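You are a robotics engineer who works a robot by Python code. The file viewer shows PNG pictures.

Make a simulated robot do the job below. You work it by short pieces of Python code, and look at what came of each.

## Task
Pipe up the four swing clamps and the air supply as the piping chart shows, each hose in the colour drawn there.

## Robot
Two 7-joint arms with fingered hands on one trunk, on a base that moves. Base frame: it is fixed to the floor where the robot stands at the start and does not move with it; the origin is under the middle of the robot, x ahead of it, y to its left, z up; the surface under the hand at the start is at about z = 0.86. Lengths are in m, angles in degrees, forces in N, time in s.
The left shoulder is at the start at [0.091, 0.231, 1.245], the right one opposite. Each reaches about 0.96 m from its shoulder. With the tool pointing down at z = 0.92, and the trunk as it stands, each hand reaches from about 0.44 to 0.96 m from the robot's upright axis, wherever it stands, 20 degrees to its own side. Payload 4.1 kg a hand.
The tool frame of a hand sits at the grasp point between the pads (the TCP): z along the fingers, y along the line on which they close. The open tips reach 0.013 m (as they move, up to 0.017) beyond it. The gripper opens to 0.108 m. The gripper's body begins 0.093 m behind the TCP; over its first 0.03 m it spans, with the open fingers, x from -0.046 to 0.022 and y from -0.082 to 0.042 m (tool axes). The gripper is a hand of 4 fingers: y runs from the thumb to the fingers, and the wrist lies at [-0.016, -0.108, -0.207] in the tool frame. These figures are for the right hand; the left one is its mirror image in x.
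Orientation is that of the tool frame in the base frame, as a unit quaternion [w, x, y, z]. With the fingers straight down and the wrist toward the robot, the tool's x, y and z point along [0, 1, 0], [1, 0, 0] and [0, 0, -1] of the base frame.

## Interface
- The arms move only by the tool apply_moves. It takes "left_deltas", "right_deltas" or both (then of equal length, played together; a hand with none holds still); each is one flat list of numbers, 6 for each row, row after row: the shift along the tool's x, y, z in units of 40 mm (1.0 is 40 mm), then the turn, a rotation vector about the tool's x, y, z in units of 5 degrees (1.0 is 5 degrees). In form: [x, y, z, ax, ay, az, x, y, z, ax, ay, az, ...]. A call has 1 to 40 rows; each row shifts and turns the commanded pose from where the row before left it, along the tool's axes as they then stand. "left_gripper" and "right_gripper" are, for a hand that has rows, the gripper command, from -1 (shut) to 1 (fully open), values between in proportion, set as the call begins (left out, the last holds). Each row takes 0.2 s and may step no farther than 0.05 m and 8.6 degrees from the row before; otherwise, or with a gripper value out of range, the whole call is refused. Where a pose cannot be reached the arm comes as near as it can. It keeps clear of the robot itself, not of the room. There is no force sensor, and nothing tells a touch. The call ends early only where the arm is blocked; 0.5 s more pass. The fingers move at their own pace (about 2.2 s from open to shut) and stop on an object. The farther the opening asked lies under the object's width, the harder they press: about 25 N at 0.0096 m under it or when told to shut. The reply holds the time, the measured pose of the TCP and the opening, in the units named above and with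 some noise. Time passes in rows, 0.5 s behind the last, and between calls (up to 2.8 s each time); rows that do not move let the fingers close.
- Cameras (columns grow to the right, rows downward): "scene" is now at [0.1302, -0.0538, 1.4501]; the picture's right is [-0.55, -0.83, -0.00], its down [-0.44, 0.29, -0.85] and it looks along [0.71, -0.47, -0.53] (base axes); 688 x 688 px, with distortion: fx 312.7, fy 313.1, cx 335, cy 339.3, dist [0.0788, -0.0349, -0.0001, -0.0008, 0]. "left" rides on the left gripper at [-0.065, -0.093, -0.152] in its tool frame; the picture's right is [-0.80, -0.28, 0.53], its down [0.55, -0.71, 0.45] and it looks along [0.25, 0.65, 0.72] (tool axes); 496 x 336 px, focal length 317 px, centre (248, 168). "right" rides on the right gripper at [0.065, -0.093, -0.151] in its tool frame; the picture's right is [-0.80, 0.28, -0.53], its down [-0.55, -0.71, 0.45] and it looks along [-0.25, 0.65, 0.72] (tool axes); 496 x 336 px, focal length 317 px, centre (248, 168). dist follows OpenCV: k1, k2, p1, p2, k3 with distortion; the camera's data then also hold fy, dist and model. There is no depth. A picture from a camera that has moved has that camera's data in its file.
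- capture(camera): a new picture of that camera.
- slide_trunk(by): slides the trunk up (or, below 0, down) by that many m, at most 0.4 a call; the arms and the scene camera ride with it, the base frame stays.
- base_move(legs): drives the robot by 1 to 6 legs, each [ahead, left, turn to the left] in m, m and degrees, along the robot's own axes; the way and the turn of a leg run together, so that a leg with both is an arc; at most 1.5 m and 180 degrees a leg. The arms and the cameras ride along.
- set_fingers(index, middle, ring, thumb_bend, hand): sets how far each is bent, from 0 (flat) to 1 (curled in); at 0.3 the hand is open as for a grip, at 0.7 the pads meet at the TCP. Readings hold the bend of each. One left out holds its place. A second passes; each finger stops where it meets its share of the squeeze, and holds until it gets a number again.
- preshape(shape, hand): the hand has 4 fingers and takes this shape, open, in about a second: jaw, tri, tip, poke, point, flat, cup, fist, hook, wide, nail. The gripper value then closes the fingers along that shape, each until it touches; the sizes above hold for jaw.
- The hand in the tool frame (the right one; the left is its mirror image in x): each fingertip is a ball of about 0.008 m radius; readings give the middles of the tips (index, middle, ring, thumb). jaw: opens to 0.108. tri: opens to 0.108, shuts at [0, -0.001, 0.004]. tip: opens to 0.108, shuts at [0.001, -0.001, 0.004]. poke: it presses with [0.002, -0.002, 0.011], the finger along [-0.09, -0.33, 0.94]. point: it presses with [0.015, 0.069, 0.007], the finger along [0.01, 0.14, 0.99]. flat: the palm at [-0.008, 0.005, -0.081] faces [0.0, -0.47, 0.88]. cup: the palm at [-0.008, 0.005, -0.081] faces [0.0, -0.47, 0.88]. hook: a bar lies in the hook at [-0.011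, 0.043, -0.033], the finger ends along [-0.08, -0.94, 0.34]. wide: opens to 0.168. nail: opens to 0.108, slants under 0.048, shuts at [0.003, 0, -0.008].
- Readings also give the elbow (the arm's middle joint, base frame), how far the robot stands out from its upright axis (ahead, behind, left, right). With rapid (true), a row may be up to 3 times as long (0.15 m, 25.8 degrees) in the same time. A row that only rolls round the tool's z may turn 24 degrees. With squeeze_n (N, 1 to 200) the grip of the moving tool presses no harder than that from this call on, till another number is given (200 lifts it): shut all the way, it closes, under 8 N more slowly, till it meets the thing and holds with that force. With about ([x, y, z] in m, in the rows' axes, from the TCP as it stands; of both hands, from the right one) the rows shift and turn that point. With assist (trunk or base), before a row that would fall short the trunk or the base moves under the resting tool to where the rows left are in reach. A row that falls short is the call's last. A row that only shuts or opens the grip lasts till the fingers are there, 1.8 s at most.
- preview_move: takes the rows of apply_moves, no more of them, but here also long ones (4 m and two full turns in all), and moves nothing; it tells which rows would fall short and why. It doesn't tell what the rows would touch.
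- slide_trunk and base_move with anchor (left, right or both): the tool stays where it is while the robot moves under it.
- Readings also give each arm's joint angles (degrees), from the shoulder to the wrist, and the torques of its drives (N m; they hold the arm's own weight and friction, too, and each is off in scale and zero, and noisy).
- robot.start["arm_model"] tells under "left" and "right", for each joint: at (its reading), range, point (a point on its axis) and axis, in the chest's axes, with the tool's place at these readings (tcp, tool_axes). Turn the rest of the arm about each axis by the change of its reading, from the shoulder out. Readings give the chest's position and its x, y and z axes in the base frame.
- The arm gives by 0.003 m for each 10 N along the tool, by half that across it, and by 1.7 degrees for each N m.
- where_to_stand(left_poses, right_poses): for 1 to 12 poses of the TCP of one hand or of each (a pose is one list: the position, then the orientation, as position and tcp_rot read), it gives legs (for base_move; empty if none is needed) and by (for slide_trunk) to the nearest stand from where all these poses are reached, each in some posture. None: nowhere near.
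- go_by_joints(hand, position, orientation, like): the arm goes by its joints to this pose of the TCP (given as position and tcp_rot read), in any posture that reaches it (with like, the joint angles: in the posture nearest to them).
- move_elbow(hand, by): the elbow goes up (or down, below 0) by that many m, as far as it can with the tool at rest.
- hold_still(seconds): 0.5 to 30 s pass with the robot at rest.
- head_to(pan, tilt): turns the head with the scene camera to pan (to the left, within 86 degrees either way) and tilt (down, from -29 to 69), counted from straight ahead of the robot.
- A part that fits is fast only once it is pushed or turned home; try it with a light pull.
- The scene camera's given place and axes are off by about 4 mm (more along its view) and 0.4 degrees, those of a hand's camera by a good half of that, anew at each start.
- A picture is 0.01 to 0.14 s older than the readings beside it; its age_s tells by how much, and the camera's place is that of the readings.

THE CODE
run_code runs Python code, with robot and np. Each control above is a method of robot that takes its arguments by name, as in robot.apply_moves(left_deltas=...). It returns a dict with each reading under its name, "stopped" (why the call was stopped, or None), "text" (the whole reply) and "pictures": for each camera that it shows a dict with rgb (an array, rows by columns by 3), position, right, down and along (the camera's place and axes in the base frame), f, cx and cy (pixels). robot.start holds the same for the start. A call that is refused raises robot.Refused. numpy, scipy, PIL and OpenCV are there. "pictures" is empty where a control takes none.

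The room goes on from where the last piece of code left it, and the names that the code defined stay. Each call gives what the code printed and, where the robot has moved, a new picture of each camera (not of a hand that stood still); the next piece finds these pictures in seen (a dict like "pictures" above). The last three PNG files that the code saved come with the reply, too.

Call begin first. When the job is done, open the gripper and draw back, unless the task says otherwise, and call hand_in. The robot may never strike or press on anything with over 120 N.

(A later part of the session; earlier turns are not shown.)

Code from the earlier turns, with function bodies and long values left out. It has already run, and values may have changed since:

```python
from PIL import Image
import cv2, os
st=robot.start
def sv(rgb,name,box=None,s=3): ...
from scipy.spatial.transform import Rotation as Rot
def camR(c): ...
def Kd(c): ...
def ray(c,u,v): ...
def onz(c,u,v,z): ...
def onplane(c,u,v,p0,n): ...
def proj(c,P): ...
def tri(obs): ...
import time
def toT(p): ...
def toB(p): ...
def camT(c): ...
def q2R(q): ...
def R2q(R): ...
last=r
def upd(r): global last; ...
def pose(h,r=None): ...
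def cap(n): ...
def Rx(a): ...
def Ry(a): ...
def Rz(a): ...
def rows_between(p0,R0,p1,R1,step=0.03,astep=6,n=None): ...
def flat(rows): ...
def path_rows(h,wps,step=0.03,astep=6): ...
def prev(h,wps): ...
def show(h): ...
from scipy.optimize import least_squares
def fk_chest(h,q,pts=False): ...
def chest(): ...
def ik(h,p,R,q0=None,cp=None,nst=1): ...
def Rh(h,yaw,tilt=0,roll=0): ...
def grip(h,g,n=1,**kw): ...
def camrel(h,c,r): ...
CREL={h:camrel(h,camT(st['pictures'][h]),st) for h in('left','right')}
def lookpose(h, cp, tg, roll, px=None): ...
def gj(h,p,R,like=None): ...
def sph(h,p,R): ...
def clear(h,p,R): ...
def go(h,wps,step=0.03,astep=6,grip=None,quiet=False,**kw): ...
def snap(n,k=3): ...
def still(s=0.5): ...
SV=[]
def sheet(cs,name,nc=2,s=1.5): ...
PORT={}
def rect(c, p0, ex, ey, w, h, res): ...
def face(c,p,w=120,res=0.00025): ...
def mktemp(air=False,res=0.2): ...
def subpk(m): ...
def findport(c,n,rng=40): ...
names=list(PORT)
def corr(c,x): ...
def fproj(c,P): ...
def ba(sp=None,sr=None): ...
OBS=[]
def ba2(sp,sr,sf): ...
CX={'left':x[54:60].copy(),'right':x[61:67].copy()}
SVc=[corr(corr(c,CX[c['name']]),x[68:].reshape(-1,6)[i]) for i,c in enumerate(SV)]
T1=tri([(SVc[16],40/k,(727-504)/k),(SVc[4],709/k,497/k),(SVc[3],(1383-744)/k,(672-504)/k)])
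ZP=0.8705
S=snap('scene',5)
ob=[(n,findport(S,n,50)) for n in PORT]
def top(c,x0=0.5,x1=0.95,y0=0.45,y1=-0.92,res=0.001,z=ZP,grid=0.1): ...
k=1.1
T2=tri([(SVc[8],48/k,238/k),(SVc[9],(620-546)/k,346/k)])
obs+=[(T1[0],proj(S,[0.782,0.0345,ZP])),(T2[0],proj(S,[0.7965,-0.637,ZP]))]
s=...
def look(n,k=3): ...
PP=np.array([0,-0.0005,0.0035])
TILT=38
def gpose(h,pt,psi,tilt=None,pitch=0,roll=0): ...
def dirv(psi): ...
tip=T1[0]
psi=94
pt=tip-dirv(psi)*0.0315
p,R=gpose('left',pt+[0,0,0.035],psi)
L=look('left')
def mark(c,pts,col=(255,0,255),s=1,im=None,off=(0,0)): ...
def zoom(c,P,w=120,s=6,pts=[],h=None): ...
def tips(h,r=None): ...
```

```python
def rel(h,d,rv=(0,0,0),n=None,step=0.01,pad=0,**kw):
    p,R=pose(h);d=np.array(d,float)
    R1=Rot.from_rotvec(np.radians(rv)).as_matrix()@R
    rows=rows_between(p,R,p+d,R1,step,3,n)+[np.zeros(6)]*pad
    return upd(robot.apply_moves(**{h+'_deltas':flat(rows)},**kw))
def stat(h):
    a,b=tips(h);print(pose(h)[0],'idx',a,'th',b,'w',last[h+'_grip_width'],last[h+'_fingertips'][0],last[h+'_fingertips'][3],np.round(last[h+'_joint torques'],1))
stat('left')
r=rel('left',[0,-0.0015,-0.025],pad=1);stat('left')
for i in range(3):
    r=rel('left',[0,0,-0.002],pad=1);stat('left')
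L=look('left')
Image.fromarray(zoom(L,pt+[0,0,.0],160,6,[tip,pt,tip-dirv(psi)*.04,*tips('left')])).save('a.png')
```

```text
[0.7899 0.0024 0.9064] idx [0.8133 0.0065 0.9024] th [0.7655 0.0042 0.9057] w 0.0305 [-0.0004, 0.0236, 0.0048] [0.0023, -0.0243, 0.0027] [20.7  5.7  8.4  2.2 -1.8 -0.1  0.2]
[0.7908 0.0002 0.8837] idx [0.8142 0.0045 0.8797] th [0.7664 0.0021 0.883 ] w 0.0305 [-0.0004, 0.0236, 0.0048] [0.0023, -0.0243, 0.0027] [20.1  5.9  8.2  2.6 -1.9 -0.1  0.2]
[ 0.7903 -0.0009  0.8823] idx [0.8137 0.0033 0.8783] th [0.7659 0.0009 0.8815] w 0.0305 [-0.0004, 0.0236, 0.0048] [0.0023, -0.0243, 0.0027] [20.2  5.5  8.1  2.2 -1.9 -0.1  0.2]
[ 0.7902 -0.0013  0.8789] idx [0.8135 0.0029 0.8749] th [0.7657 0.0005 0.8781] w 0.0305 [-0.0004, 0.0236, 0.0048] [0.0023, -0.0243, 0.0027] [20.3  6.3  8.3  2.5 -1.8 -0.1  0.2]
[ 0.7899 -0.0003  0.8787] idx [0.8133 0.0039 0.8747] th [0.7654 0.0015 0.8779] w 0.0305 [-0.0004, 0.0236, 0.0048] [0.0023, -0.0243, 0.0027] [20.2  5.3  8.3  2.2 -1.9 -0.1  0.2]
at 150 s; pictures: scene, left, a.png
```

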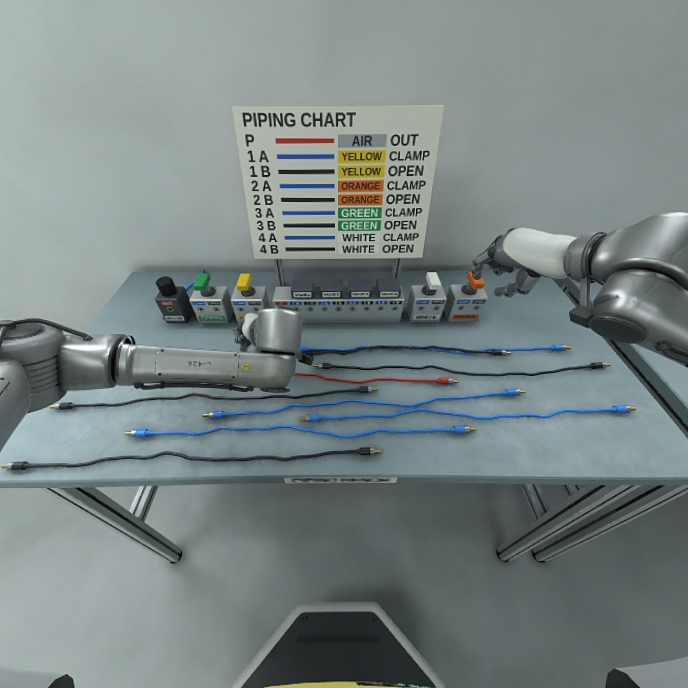

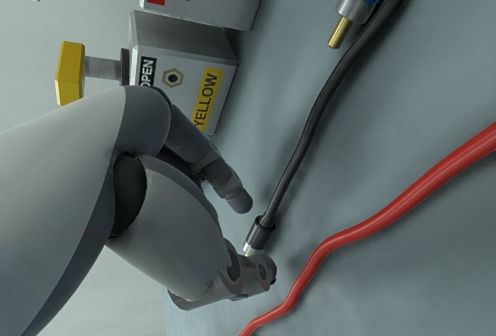

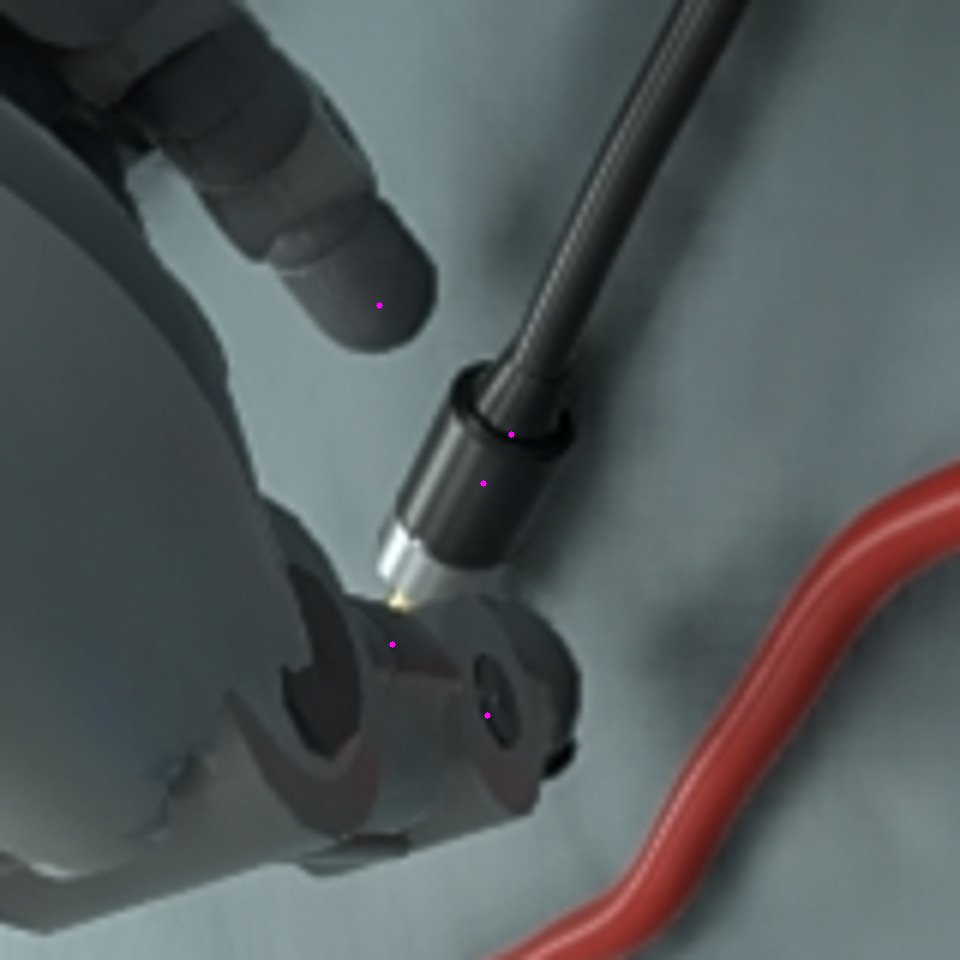

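```python
ims=[]
for i in range(3):
    r=rel('left',[0,0,-0.002],pad=2);stat('left')
    L=look('left');print(L['position'])
    ims.append(np.array(Image.fromarray(L['rgb']).crop((200,170,320,300)).resize((480,520),Image.BICUBIC)))
    if abs(last['left_fingertips'][0][2]-0.0048)>0.0006: break
sheet(ims,'a.png',3,1)
```

```text
[ 0.7912 -0.0009  0.8758] idx [0.8146 0.0033 0.8718] th [0.7667 0.0009 0.875 ] w 0.0305 [-0.0004, 0.0236, 0.0048] [0.0023, -0.0243, 0.0027] [20.   6.3  8.2  2.5 -1.9 -0.2  0.2]
[ 0.705  -0.1557  0.9579]
[0.7905 0.001  0.8739] idx [0.8138 0.0052 0.8699] th [0.766  0.0028 0.8731] w 0.0305 [-0.0004, 0.0236, 0.0048] [0.0023, -0.0243, 0.0027] [20.3  5.7  8.4  2.6 -1.8 -0.2  0.2]
[ 0.7046 -0.1555  0.9552]
[0.7908 0.0002 0.8729] idx [0.8142 0.0045 0.8689] th [0.7664 0.0021 0.8721] w 0.0306 [-0.0004, 0.0236, 0.0048] [0.0023, -0.0243, 0.0027] [19.2  5.   7.7  2.4 -1.6 -0.   0.2]
[ 0.7049 -0.1546  0.9535]
at 153 s; pictures: scene, left, a.png
```

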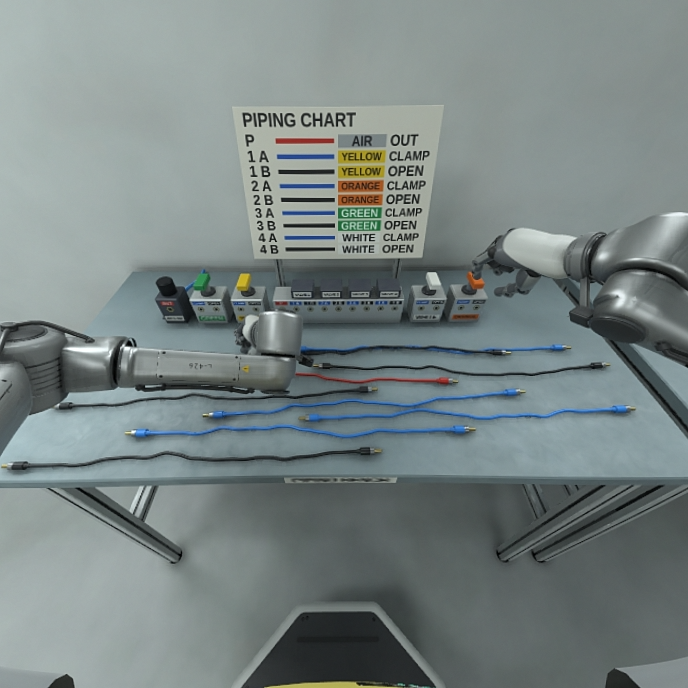

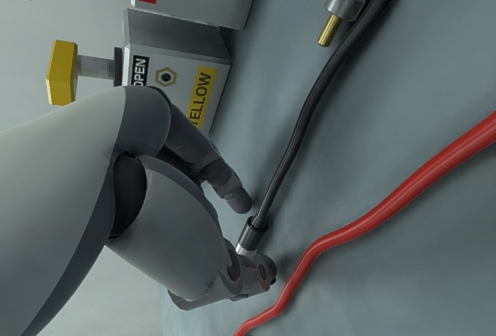

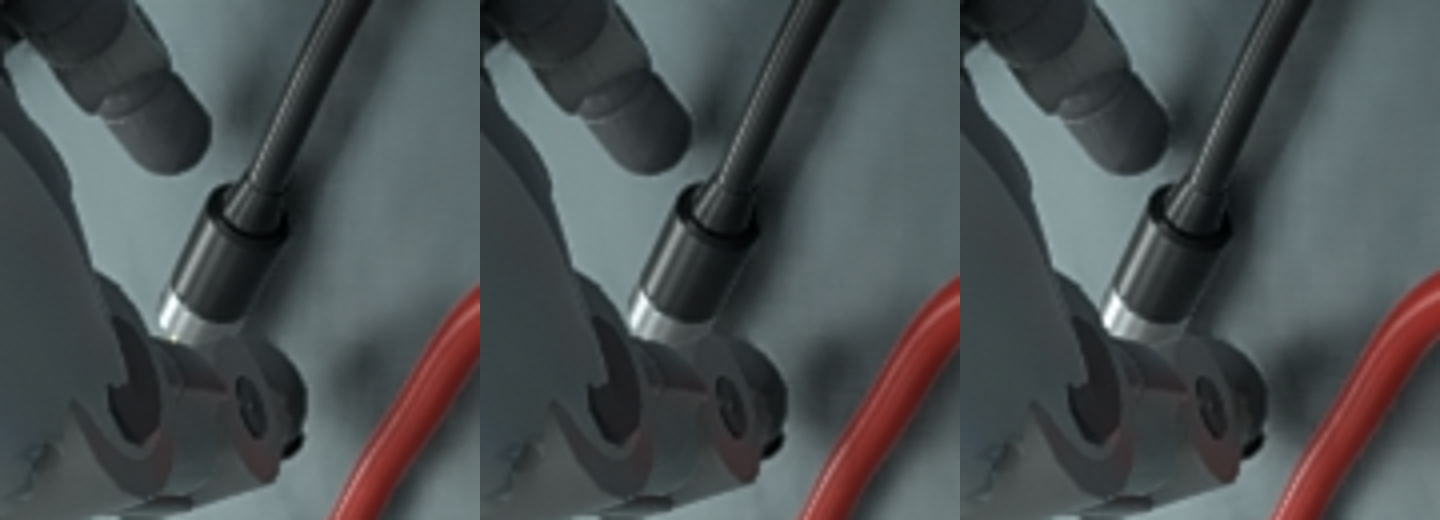

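```python
CAL=[snap('left')]
r=rel('left',[0,0,0.0005],pad=1);stat('left')
ims=[]
def own(h,s=4):
    c=look(h);box=(190,160,320,300) if h=='left' else (176,160,306,300)
    return np.array(Image.fromarray(c['rgb']).crop(box).resize((130*s,140*s),Image.BICUBIC))
r=grip('left',-1,6,squeeze_n=20);stat('left');ims.append(own('left'))
r=rel('left',[0,0,0.02],step=0.005,pad=1);stat('left');ims.append(own('left'))
r=rel('left',[0,0,0.03],step=0.008,pad=1);stat('left');ims.append(own('left'))
sheet(ims,'a.png',3,1)
```

```text
[0.7908 0.0001 0.8729] idx [0.8142 0.0043 0.8689] th [0.7663 0.002  0.8721] w 0.0306 [-0.0004, 0.0236, 0.0048] [0.0023, -0.0243, 0.0027] [19.5  5.3  7.7  2.4 -1.5  0.   0.2]
left w 0.0087 [-0.0006, 0.0114, 0.0032] [0.0, -0.0121, 0.0038] [0.68, 1.0, 1.0, 0.66]
[0.7906 0.0005 0.8738] idx [0.8018 0.0027 0.8709] th [0.7783 0.002  0.8708] w 0.0087 [-0.0006, 0.0114, 0.0032] [0.0, -0.0121, 0.0038] [18.5  5.3  7.3  2.4 -1.3  0.1  0.2]
[ 0.7904 -0.0007  0.8917] idx [0.8017 0.0016 0.8888] th [0.7769 0.0007 0.8895] w 0.0078 [-0.0006, 0.0114, 0.0032] [0.0005, -0.0134, 0.0031] [21.   5.9  8.6  2.5 -1.8 -0.3  0.2]
[ 0.7915 -0.0012  0.9231] idx [0.8028 0.001  0.9202] th [0.778  0.0002 0.9209] w 0.0078 [-0.0006, 0.0114, 0.0032] [0.0005, -0.0134, 0.0031] [21.2  5.8  8.8  2.4 -1.8 -0.3  0.2]
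at 158 s; pictures: scene, left, a.png
```

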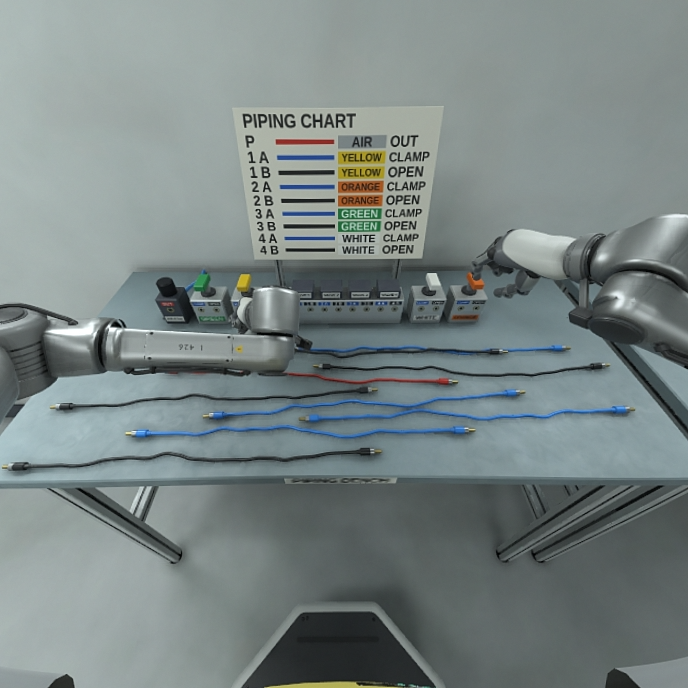

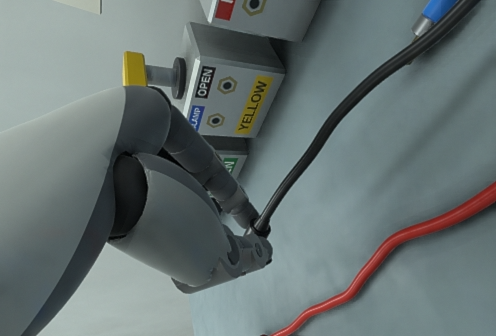

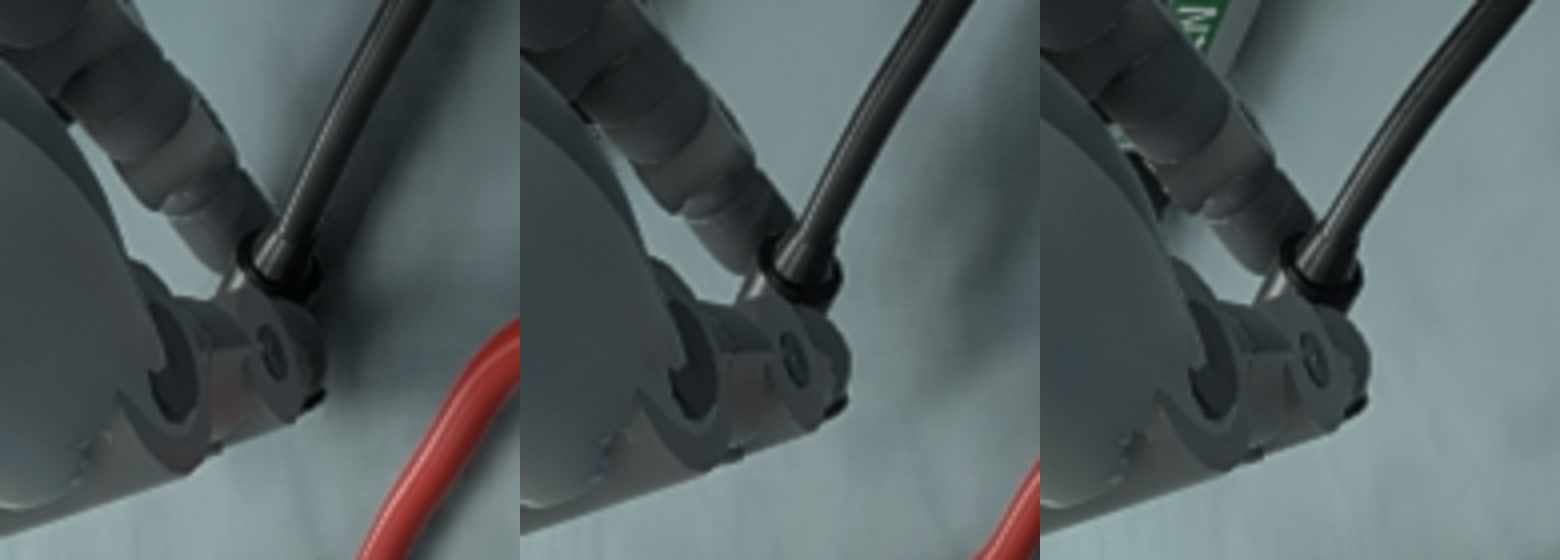

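```python
CAL.append(snap('left'))
p1,R1=gpose('left',[0.80,0.04,0.935],45);p2,R2=gpose('left',[0.855,0.083,0.915],0)
print(prev('left',[(p1,R1),(p2,R2)])['text'])
r=go('left',[(p1,R1),(p2,R2)],step=0.01,astep=4);stat('left')
def hh(p1,R1,p2,R2):
    A,ra=sph('left',np.array(p1),R1);B,rb=sph('right',np.array(p2),R2)
    return round((np.linalg.norm(A[:,None]-B[None],axis=2)-ra[:,None]-rb[None]).min(),3)
tg=np.array([0.89,0.083,0.912])
for az,el,d in((75,15,0.26),(70,25,0.26),(60,20,0.25),(50,50,0.25),(70,55,0.25)):
    cp=tg+d*np.array([-np.cos(np.radians(el))*np.cos(np.radians(az)),-np.cos(np.radians(el))*np.sin(np.radians(az)),np.sin(np.radians(el))])
    for roll in range(-180,180,45):
        p,R=lookpose('right',cp,tg,roll);cl=clear('right',p,R);d_=hh(p2,R2,p,R)
        if cl.min()>0.01 and d_>0.01: print(az,el,roll,p,cl,d_,ik('right',p,R,q0=[60,10,-60,80,20,-40,30]))
```

```text
every row is in reach
left fingertips at the last pose, as now bent (base frame): [[0.823, -0.236, 0.913], [0.797, -0.211, 0.972], [0.806, -0.214, 0.989], [0.831, -0.214, 0.914]]
left p [0.853  0.0837 0.9165] x [0.789 0.002 0.614] y [-0.    -1.     0.004] z [ 0.614 -0.004 -0.789] w 0.0003 q [79.6, 72.9, -114.8, 97.2, 22.5, 12.1, 10.2] elb [0.476 0.316 1.27 ]
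[0.853  0.0837 0.9165] idx [0.8546 0.0785 0.9115] th [0.8542 0.0881 0.9135] w 0.0003 [-0.0018, 0.0052, 0.005] [-0.0009, -0.0044, 0.0031] [18.4  7.5  8.  -1.  -0.3  0.9  0.2]
at 165 s; pictures: scene, left
```

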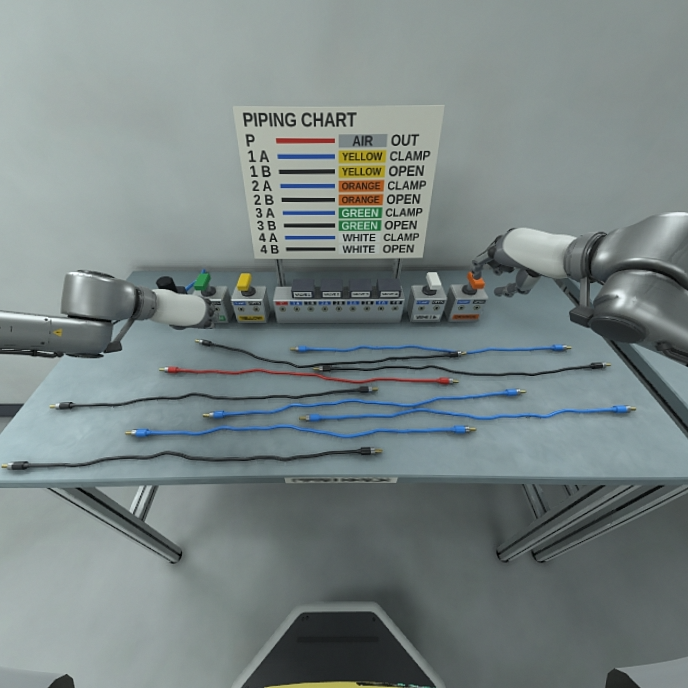

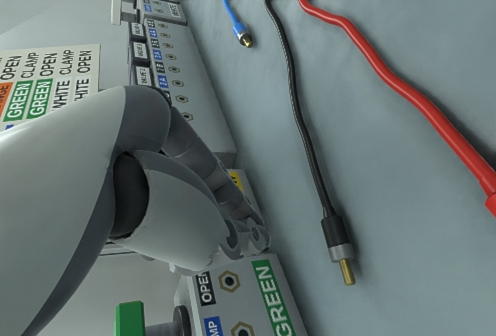

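```python
CAL.append(snap('left'))
L=look('left')
r=grip('left',-0.4,2)
r=go('left',[([0.78,0.22,1.06],Rh('left',45,30))])
still();S=look('scene')
Image.fromarray(top(S)).save('a.png')
# side profile of blocks from survey views
k=1.5
print('valve1 front top left',tri([(SVc[14],224/k,90/k),(SVc[5],(1187-744)/k,184/k)]))
print('chart bl',tri([(SVc[17],(1087-744)/k,(612-504)/k),(SVc[2],487/k,(548-504)/k)]))
print('chart br',tri([(SVc[10],(1311-1092)/1.1,55/1.1),(SVc[13],(1428-1092)/1.1,(528-370)/1.1),(SVc[7],(1018-744)/k,(655-504)/k)]))
ims=[rect(SVc[i],[0.9178,y,0.93],[0,-1,0],[0,0,-1],700,700,0.0002) for i,y in((17,0.0),(5,-0.14))]
sheet(ims,'b.png',2,1)
```

```text
left w 0.0323 [0.0003, 0.0242, 0.004] [0.0024, -0.0253, 0.0028] [0.57, 0.93, 0.95, 0.58]
left p [0.7781 0.2184 1.0627] x [0.615 0.703 0.356] y [ 0.608 -0.711  0.353] z [ 0.501 -0.001 -0.865] w 0.0323 q [79.6, 101.8, -104.7, 115.2, 37.8, 3.7, 30.9] elb [0.301 0.382 1.328]
valve1 front top left (array([ 0.927 , -0.1097,  0.9666]), [array([ 2.7, -2.2]), array([2.4, 2.6])])
chart bl (array([ 0.9995, -0.017 ,  1.0084]), [array([-0.8,  1.2]), array([-1. , -0.9])])
chart br (array([ 1.0016, -0.4431,  1.0109]), [array([2. , 2.5]), array([-5.5, -0.7]), array([-2.6, -2.4])])
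at 172 s; pictures: scene, left, a.png, b.png
```

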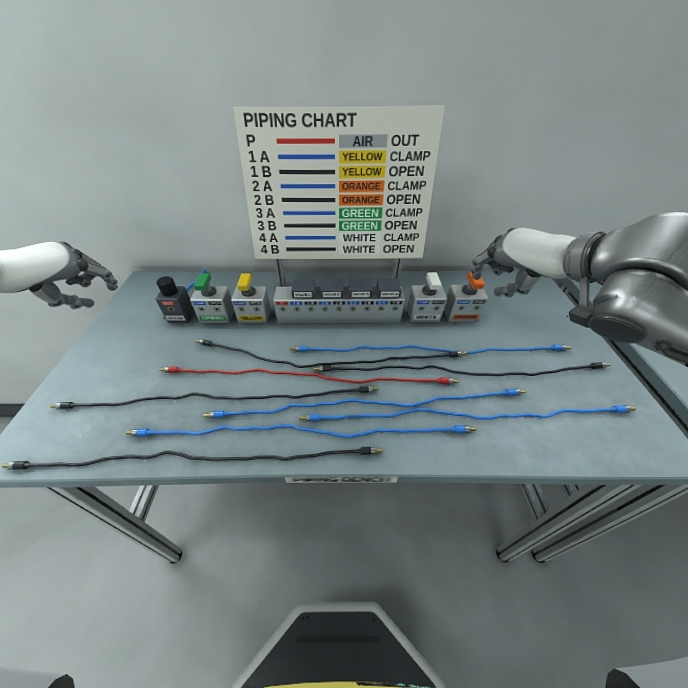

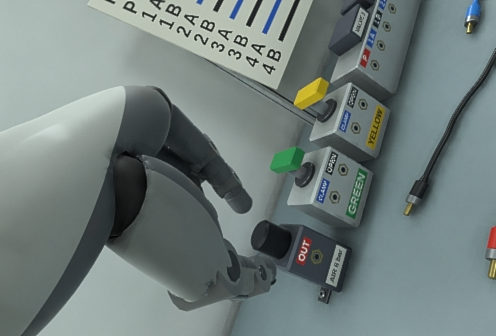

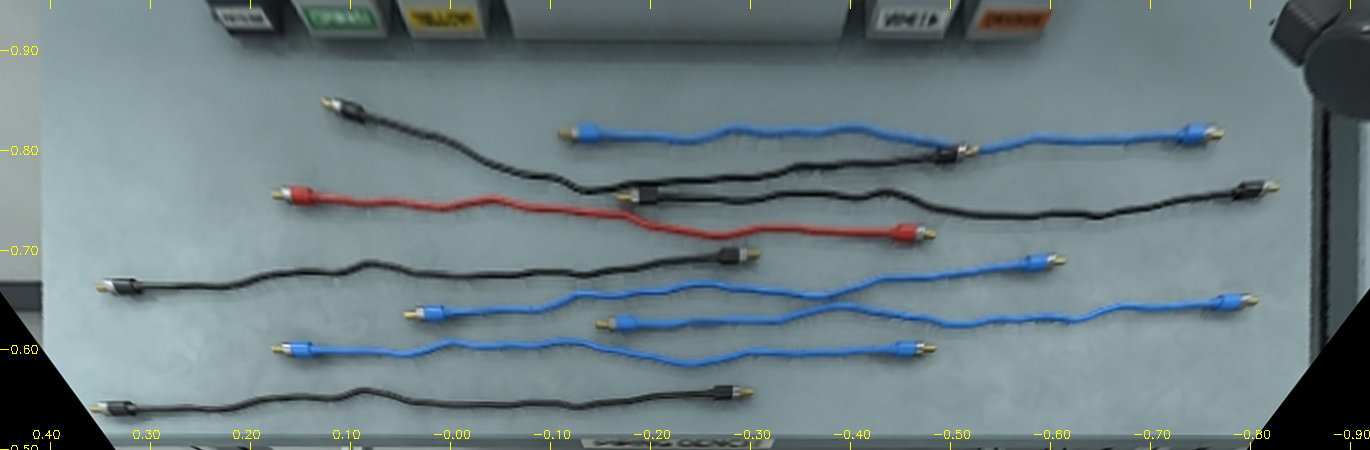

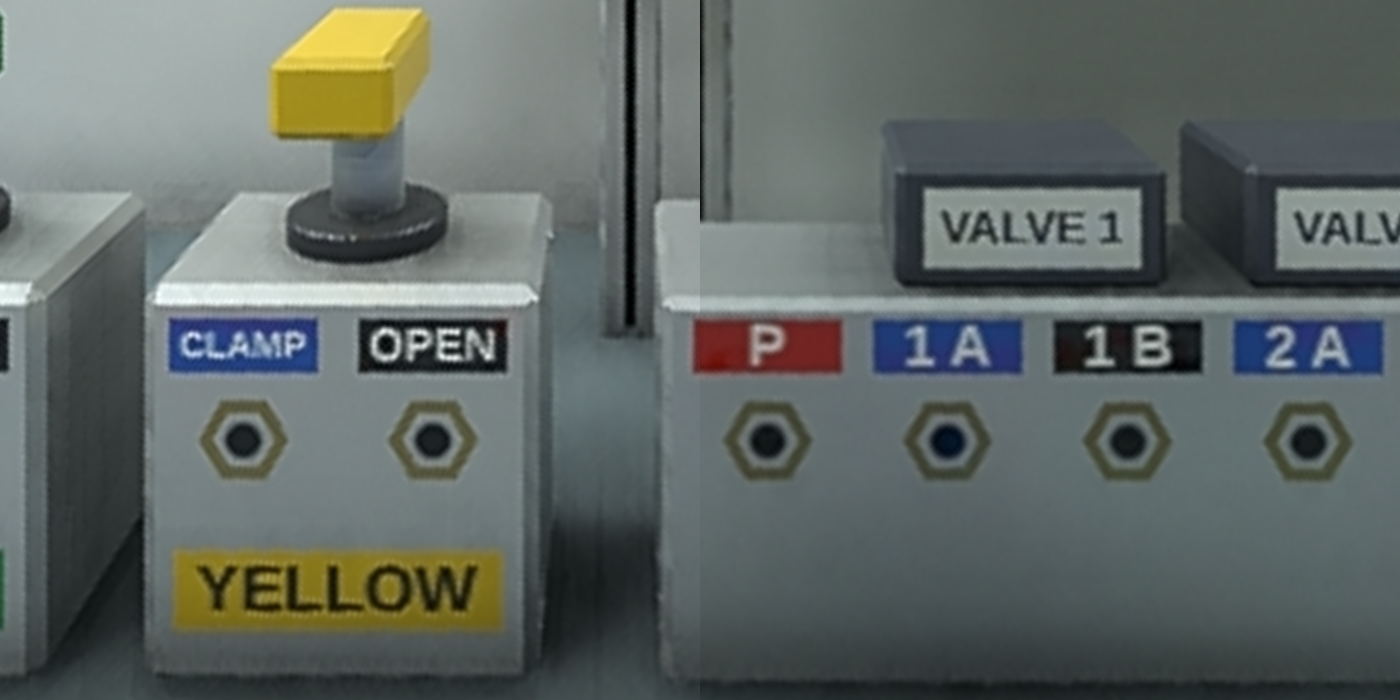

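```python
def topz(c,ctr,size=0.1,res=0.0001*1.25,z=None):
    z=ZP if z is None else z
    n=int(round(size/res));im=rect(c,[ctr[0],ctr[1],z],[0,-1,0],[-1,0,0],n,n,res).copy()
    return im
def brass(rgb):
    a=cv2.GaussianBlur(rgb.astype(np.float32),(0,0),0.6);R,G,B=a[...,0],a[...,1],a[...,2]
    return np.clip((np.minimum(R,G*1.15)-B)/(0.5*(R+G)+25),-1,1)*(G>0.55*R)
def findtip(c,guess,psi0,size=0.06):
    # brass stem centre on the plane ZP and direction from the whole plug
    res=0.00025;n=int(size/res)
    im=rect(c,[guess[0],guess[1],ZP],[0,-1,0],[-1,0,0],n,n,res);m=(brass(im)>0.12).astype(np.uint8)
    k,lab,stt,cen=cv2.connectedComponentsWithStats(m)
    cand=[(np.hypot(*(cen[i]-n/2)),i) for i in range(1,k) if stt[i,4]>200]
    if not cand: return None
    i=min(cand)[1];u,v=cen[i]
    return np.array([guess[0]-(v-(n-1)/2)*res,guess[1]-(u-(n-1)/2)*res,ZP]),stt[i,4]*res*res*1e6
def plugpts(tip,psi): d=dirv(psi);return [tip,tip-d*.0145,tip-d*.0225,tip-d*.0405]
def outline(c,tip,d,im,s,off,col=(255,0,255)):
    d=np.array(d,float);d/=np.linalg.norm(d)
    e=np.cross(d,tip-c['position']);e/=np.linalg.norm(e);f=np.cross(d,e)
    def pp(P): return ((proj(c,P)-np.array(off)+0.5)*s-0.5)
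    for a,b,rr in((0,.0145,.003),(.0145,.0405,.00675)):
        for sg in(1,-1):
            u=pp([tip-d*a+sg*e*rr,tip-d*b+sg*e*rr]);cv2.line(im,tuple(np.round(u[0]*16).astype(int)),tuple(np.round(u[1]*16).astype(int)),col,1,cv2.LINE_AA,4)
    t=np.linspace(0,2*np.pi,25)[:,None]
    for a,rr in((0,.003),(.0145,.00675),(.0405,.00675)):
        u=pp(tip-d*a+rr*(np.cos(t)*e+np.sin(t)*f));cv2.polylines(im,[np.round(u*16).astype(np.int32)],True,col,1,cv2.LINE_AA,4)
    return im
def zoomp(c,tip,d,w=120,s=6,pts=[],ctr=None):
    P=tip-np.array(d)*0.02 if ctr is None else ctr;u,v=proj(c,P);x0=int(round(u-w/2));y0=int(round(v-w/2))
    im=zoom(c,P,w,s,pts);return outline(c,tip,d,im,s,(x0,y0))
psi=68;tip=np.array([0.849,0.128,ZP]);pt=tip-dirv(psi)*0.0315
p,R=gpose('left',pt+[0,0,0.035],psi);print(clear('left',p,R))
r=go('left',[(p+[-0.03,0,.06],R),(p,R)]);still()
L=look('left');f=findtip(L,tip-dirv(psi)*.007,psi);print(f)
tip=f[0]+dirv(psi)*.0068
Image.fromarray(zoomp(L,tip,dirv(psi),140,6,tips('left'))).save('a.png')
```

```text
[0.018 0.011 0.115]
left p [0.8376 0.0957 0.9077] x [0.294 0.732 0.614] y [ 0.929 -0.371 -0.002] z [ 0.227  0.571 -0.789] w 0.0323 q [57.1, 60.9, -79.7, 111.1, 16.7, -72.0, 48.1] elb [0.49  0.297 1.151]
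(array([0.8461, 0.1236, 0.8705]), np.float64(59.5))
at 175 s; pictures: scene, left, a.png
```

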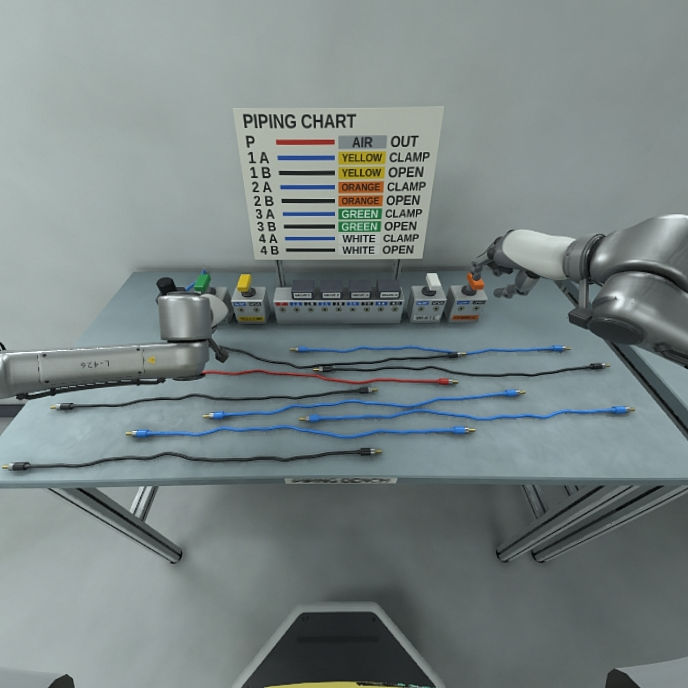

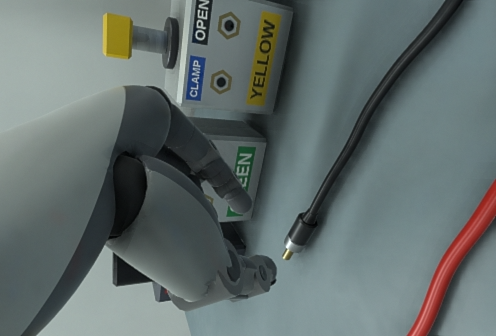

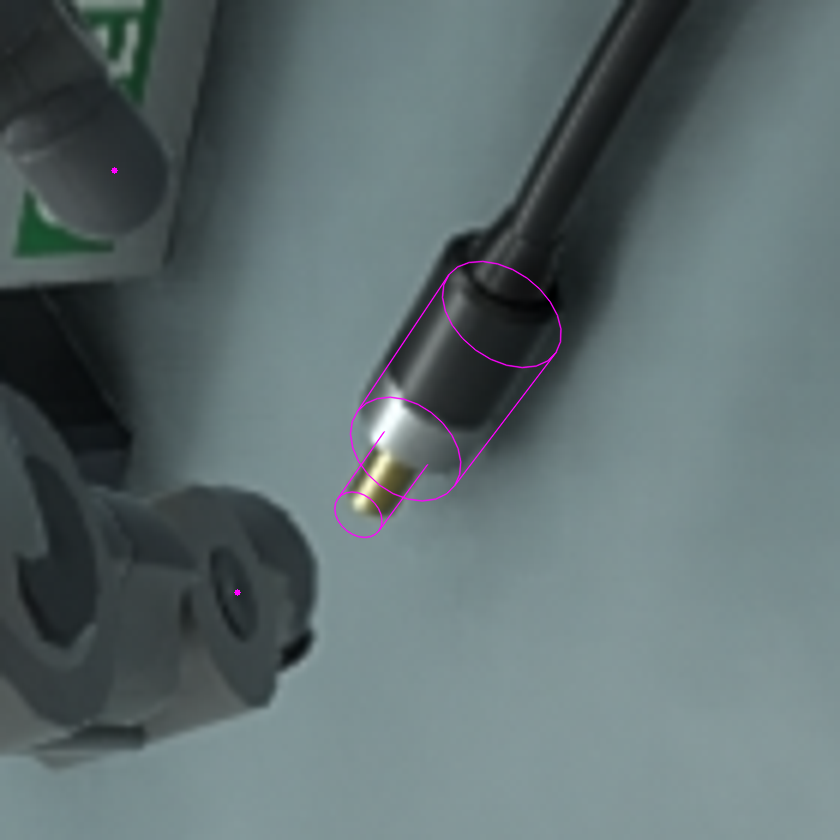

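```python
from scipy.optimize import minimize
from scipy.ndimage import map_coordinates
DIM=dict(rs=.003,rb=.0067,a=.0145,b=.0225,c=.0405)
def d3(psi,pit): return np.array([np.cos(np.radians(pit))*np.cos(np.radians(psi)),np.cos(np.radians(pit))*np.sin(np.radians(psi)),np.sin(np.radians(pit))])
def mk_samples(D):
    # rows: s, r, angle (0 = silhouette side, 90 = toward camera), kind (0 line,1 ring), weight
    L=[]
    for sg in(0,180):
        for s in np.linspace(.0015,D['a']-.0005,12):L.append((s,D['rs'],sg,0,1.3))
        for s in np.linspace(D['a']+.001,D['c']-.001,20):L.append((s,D['rb'],sg,0,1))
    for a in np.arange(0,360,30):L.append((0.0003,D['rs']-.0003,a+15,1,.7))
    for a in np.arange(0,360,18):
        L.append((D['a'],D['rb']-.0002,a+9,1,.6));L.append((D['c'],D['rb']-.0004,a+9,1,.6))
    for a in np.arange(15,170,12):L.append((D['b'],D['rb'],a,1,1))
    return np.array(L)
def samp(c,tip,d,SM):
    v=c['position']-(tip-d*.02);e=np.cross(d,v);e/=np.linalg.norm(e);f=np.cross(e,d)
    an=np.radians(SM[:,2])[:,None];rad=np.cos(an)*e+np.sin(an)*f
    P=tip-SM[:,:1]*d+SM[:,1:2]*rad
    T=np.where(SM[:,3:4]==0,d,-np.sin(an)*e+np.cos(an)*f)
    return P,T
def visib(c,tip,d,SM,D,occ=None):
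    P,T=samp(c,tip,d,SM);w=c['position']-P;w/=np.linalg.norm(w,axis=1)[:,None]
    Q=P[:,None]+w[:,None]*np.arange(.001,.06,.0007)[None,:,None]
    s=(tip-Q)@d;rr=np.linalg.norm(Q-tip+s[...,None]*d,axis=2)
    ins=((s>D['a']+.0004)&(s<D['c']-.0006)&(rr<D['rb']-.0006))|((s>.0007)&(s<D['a']+.001)&(rr<D['rs']-.0006))|((s>D['c']-.001)&(s<D['c']+.03)&(rr<.003))
    vis=~ins.any(1)
    if occ is not None: vis&=~occ(P,c)
    return vis
def grads(c,sig):
    key='g%.1f'%sig
    if key not in c:
        a=np.sqrt(c['rgb'].astype(np.float32)+4)*12;lum=a.mean(2,keepdims=True);a=lum+(a-lum)*1.8
        a=cv2.GaussianBlur(a,(0,0),sig)
        c[key]=(cv2.Sobel(a,cv2.CV_32F,1,0,ksize=3)/8*sig**.7,cv2.Sobel(a,cv2.CV_32F,0,1,ksize=3)/8*sig**.7)
    return c[key]
def bil(a,uv):
    H,W=a.shape[:2];u=np.clip(uv[:,0],0,W-1.001);v=np.clip(uv[:,1],0,H-1.001);i=u.astype(int);j=v.astype(int);fu=(u-i)[:,None];fv=(v-j)[:,None]
    return (a[j,i]*(1-fu)+a[j,i+1]*fu)*(1-fv)+(a[j+1,i]*(1-fu)+a[j+1,i+1]*fu)*fv
def anyproj(c,P): return proj(c,P) if 'dist' in c else fproj(c,P)
def escore(c,tip,d,SM,vis,sig):
    P,T=samp(c,tip,d,SM[vis]);uv=anyproj(c,P);t=anyproj(c,P+T*1e-4)-uv;t/=np.linalg.norm(t,axis=1)[:,None]+1e-12
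    gx,gy=grads(c,sig);GX=bil(gx,uv);GY=bil(gy,uv)
    gn=np.linalg.norm(GX*-t[:,1:]+GY*t[:,:1],axis=1);gt=np.linalg.norm(GX*t[:,:1]+GY*t[:,1:],axis=1)
    H,W=gx.shape[:2];ok=(uv[:,0]>1)&(uv[:,0]<W-2)&(uv[:,1]>1)&(uv[:,1]<H-2)
    g=np.maximum(gn-.7*gt,0)
    return (SM[vis,4]*ok*g/(g+15)).sum()
def fitplug(cs,x0,sd,D=None,occ=None,nst=250,prior=0.5,seed=0,extra=None):
    # x = centre of body(3), psi, pitch ; sd = search size (0 = fixed)
    D=D or DIM;SM=mk_samples(D);x0=np.array(x0,float);sd=np.array(sd,float);fr=sd>0;rs=np.random.RandomState(seed)
    def un(z): x=x0.copy();x[fr]+=z*sd[fr];d=d3(x[3],x[4]);return x,x[:3]+d*.0315,d
    def V(z): x,tip,d=un(z);return [visib(c,tip,d,SM,D,occ) for c in cs]
    def F(z,vis,sig):
        x,tip,d=un(z);return -sum(escore(c,tip,d,SM,v,sig) for c,v in zip(cs,vis))+prior*(z**2).sum()+(extra(x,tip,d) if extra else 0)
    n=fr.sum();vis=V(np.zeros(n));Z=np.r_[np.zeros((1,n)),rs.randn(nst,n)*.8];sc=[F(z,vis,1.6) for z in Z];out=[]
    for k in np.argsort(sc)[:6]:
        z=Z[k]
        for sig,st_ in((1.6,.4),(0.7,.15)):
            z=minimize(F,z,args=(vis,sig),method='Nelder-Mead',options=dict(initial_simplex=np.r_[z[None],z+np.eye(n)*st_],xatol=.02,fatol=.02,maxfev=250)).x
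        out.append((F(z,vis,.7),z))
    z=min(out,key=lambda a:a[0])[1];vis=V(z)
    z=minimize(F,z,args=(vis,.7),method='Nelder-Mead',options=dict(initial_simplex=np.r_[z[None],z+np.eye(n)*.1],xatol=.005,fatol=.005,maxfev=400)).x
    x,tip,d=un(z)
    q=[round(escore(c,tip,d,SM,v,.7)/max(SM[v,4].sum(),1),2) for c,v in zip(cs,vis)]
    return x,tip,d,q
t0=time.time()
cs=[SVc[i] for i in(16,4,3)]
x,tp,d,q=fitplug(cs,np.r_[T1[0]-dirv(94)*.0315,94,0],[.002,.002,.002,4,3]);print(x,tp,q,time.time()-t0)
SMf=lambda v:dict(rs=v[0]*1e-3,rb=v[1]*1e-3,a=v[2]*1e-3,b=v[3]*1e-3,c=v[4]*1e-3)
vis=[visib(c,tp,d,mk_samples(DIM),DIM) for c in cs]
def Fd(v): 
    D=SMf(v[:5]);SM=mk_samples(D);return -sum(escore(c,tp+v[5:8]*1e-3,d3(x[3]+v[8],x[4]+v[9]),SM,vv,.7) for c,vv in zip(cs,vis))
v0=np.array([3,6.7,14.5,22.5,40.5,0,0,0,0,0]);s=minimize(Fd,v0,method='Nelder-Mead',options=dict(initial_simplex=np.r_[v0[None],v0+np.eye(10)*.4],maxfev=2000));print(s.x)
x2,tip,d2,q=fitplug([L],np.r_[pt,68,0],[.003,.003,0,5,0]);print(x2,tip,q)
sheet([zoomp(c,tp,d,110,5) for c in cs]+[zoomp(L,tip,d2,110,5)],'a.png',2,1)
```

```text
[ 0.7919  0.0041  0.8693 97.968   0.4268] [0.7875 0.0353 0.8695] [np.float64(0.37), np.float64(0.36), np.float64(0.37)] 3.891448497772217
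[ 2.5057  6.6623 13.5955 21.6068 39.0092 -0.3718 -0.7775  0.2664  1.1823  0.9632]
[ 0.8375  0.0966  0.8705 72.1054  0.    ] [0.8472 0.1265 0.8705] [np.float64(0.41)]
at 175 s; pictures: a.png
```

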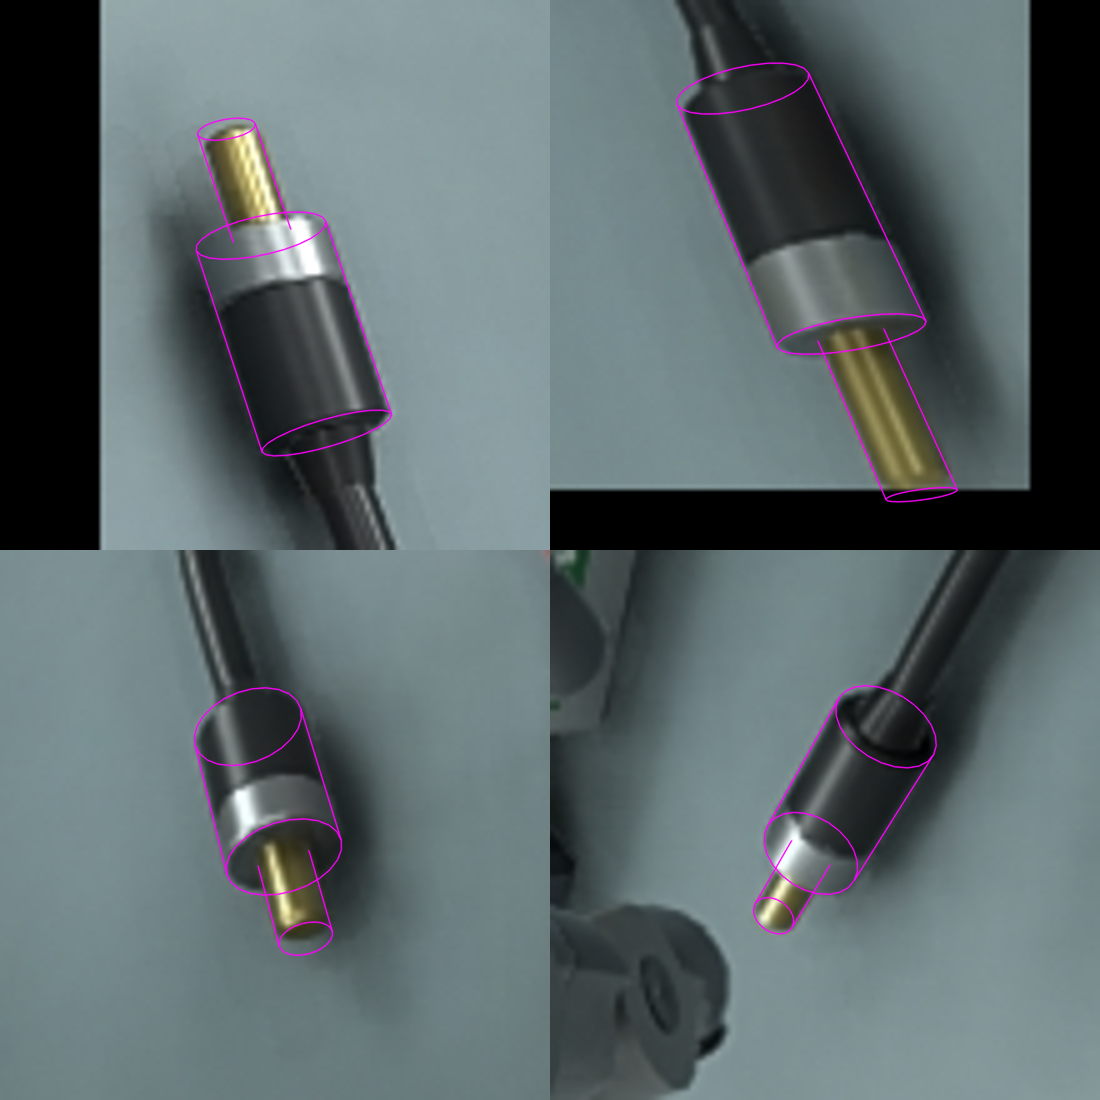

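```python
DIM=dict(rs=.0027,rb=.00665,a=.0143,b=.0223,c=.0402)
CAL.append(snap('left'))
def recal(new):
    global OBS,CX,SVc
    for c in new:
        cc=corr(c,CX[c['name']]);o=[]
        for n in PORT:
            if (PORT[n]-cc['position'])@np.array([1,0,0])/np.linalg.norm(PORT[n]-cc['position'])<0.3: continue
            f=findport(cc,n)
            if f and f[1]>0.925:o.append((len(SV),n,f[0]))
        if o: SV.append(c);OBS+=o
        print([a[1] for a in o])
    x,res=ba2(.0006,.002,1e-5)
    for n,p in zip(names,x[:54].reshape(18,3)):PORT[n]=p
    CX['left']=x[54:60].copy();CX['right']=x[61:67].copy()
    SVc=[corr(corr(c,CX[c['name']]),x[68:].reshape(-1,6)[i]) for i,c in enumerate(SV)]
    print(PORT['P'],PORT['4B'],PORT['AIR'],PORT['OO'])
    for h in('left','right'):
        rl=[camrel(h,c,c['r']) for c in SVc if c['name']==h]
        t=np.array([a for a,b in rl]);Rm=Rot.from_matrix([b for a,b in rl]).mean();CREL[h]=(t.mean(0),Rm.as_matrix());print(h,t.mean(0),t.std(0))
recal(CAL+[st_ for st_ in [dict(camT(st['pictures'][h]),name=h,r=st) for h in ()]]);CAL=[]
x,tp,d,q=fitplug([SVc[i] for i in(16,4,3)],np.r_[0.7919,0.0041,0.8685,98,0],[.002,.002,.002,4,3]);print(x,q)
```

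```text
['YO']
['YC', 'YO']
['1B', '2A', 'GO']
['YC', 'YO']
rms px 0.016421318263074365 cost 27.733673932243434 [ 0.002   0.0009 -0.0052  0.0002  0.0042  0.0026 -0.    ] [-0.0017  0.0033  0.0002 -0.0009  0.0022  0.0031  0.    ]
[ 0.9184 -0.0836  0.9109] [ 0.9176 -0.3719  0.9107] [0.9194 0.1974 0.9109] [ 0.9171 -0.5771  0.9105]
left [-0.0669 -0.0962 -0.1543] [0.0009 0.0007 0.0006]
right [ 0.0643 -0.0952 -0.1492] [0.0005 0.0006 0.0003]
[ 0.7925  0.0041  0.8682 98.9275  1.1185] [np.float64(0.39), np.float64(0.36), np.float64(0.39)]
at 175 s; pictures: none, as the robot has not moved
```

```python
ZP=0.868;ZT=0.8613
def cpose(c):
    t,Rc=CREL[c['name']];R=camR(c)@Rc.T;return c['position']-R@t,R
def bestpose(h,c=None):
    c=c or look(h,1);p,R=pose(h);p2,R2=cpose(c)
    return (p+p2)/2,Rot.from_matrix([R,R2]).mean().as_matrix()
def relto(h,p1,R1,cur=None,step=0.01,astep=3,pad=2,**kw):
    p,R=cur or bestpose(h)
    return upd(robot.apply_moves(**{h+'_deltas':flat(rows_between(p,R,np.array(p1),R1,step,astep)+[np.zeros(6)]*pad)},**kw))
L=look('left');x,tip,d,q=fitplug([L],np.r_[0.8375,0.0966,ZP,72,0],[.003,.003,0,4,0]);print(x,q)
pt=x[:3]+d*0.001;psi=x[3]
p,R=gpose('left',[pt[0],pt[1],ZT+0.018],psi);r=relto('left',p,R,cpose(L));stat('left')
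L=look('left');x2,tip,d,q=fitplug([L],x,[.002,.002,0,2,0]);print(x2,q,cpose(L)[0])
pt=x2[:3]+d*0.001
p,R=gpose('left',[pt[0],pt[1],ZT+0.0085],psi);r=relto('left',p,R,cpose(L),step=0.004);stat('left');ims=[own('left')]
r=grip('left',-1,6,squeeze_n=7);stat('left');ims.append(own('left'))
r=rel('left',[0,0,0.02],step=0.005,pad=1);stat('left');ims.append(own('left'))
for i in range(3):
    still(5);stat('left');ims.append(own('left'))
sheet(ims,'a.png',3,1)
```

```text
[ 0.8394  0.0984  0.868  73.9392  0.    ] [np.float64(0.41)]
[0.8388 0.0969 0.8829] idx [0.8628 0.0928 0.8798] th [0.8155 0.1074 0.8823] w 0.0323 [0.0003, 0.0242, 0.004] [0.0024, -0.0253, 0.0028] [19.4  8.5  8.9  2.2 -1.8  0.1  0.2]
[ 0.8395  0.097   0.868  73.2835  0.    ] [np.float64(0.37)] [0.839  0.0954 0.8821]
[0.8398 0.0969 0.8741] idx [0.8638 0.0927 0.8712] th [0.8165 0.1074 0.8733] w 0.0323 [0.0003, 0.0242, 0.004] [0.0024, -0.0253, 0.0028] [18.5  9.5  8.8  2.4 -1.8  0.2  0.2]
left w 0.0095 [-0.0011, 0.0107, 0.0042] [-0.0003, -0.0131, 0.0033] [0.68, 1.0, 1.0, 0.66]
[0.8397 0.097  0.8742] idx [0.8505 0.0957 0.8703] th [0.8277 0.1024 0.8714] w 0.0095 [-0.0011, 0.0107, 0.0042] [-0.0003, -0.0131, 0.0033] [18.9  8.8  8.6  2.2 -1.7  0.2  0.2]
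[0.8406 0.0974 0.8931] idx [0.8513 0.096  0.8892] th [0.8285 0.1027 0.8903] w 0.0095 [-0.0011, 0.0107, 0.0042] [-0.0003, -0.0131, 0.0033] [19.1  8.7  8.8  2.  -1.7  0.1  0.2]
[0.8406 0.0972 0.8929] idx [0.8516 0.0966 0.8882] th [0.829  0.1023 0.891 ] w 0.0087 [-0.001, 0.0107, 0.0053] [0.0002, -0.0126, 0.0025] [19.   8.6  8.8  1.9 -1.8  0.2  0.2]
[0.8406 0.0972 0.8929] idx [0.8516 0.0966 0.8882] th [0.829  0.1023 0.891 ] w 0.0087 [-0.001, 0.0107, 0.0053] [0.0002, -0.0126, 0.0025] [19.   8.9  8.8  2.  -1.8  0.1  0.2]
[0.8406 0.0972 0.8929] idx [0.8507 0.097  0.8883] th [0.828  0.1019 0.8903] w 0.0085 [-0.0008, 0.0097, 0.0052] [-0.0008, -0.0135, 0.0026] [19.   8.7  8.9  2.1 -1.8  0.1  0.2]
at 196 s; pictures: scene, left, a.png
```

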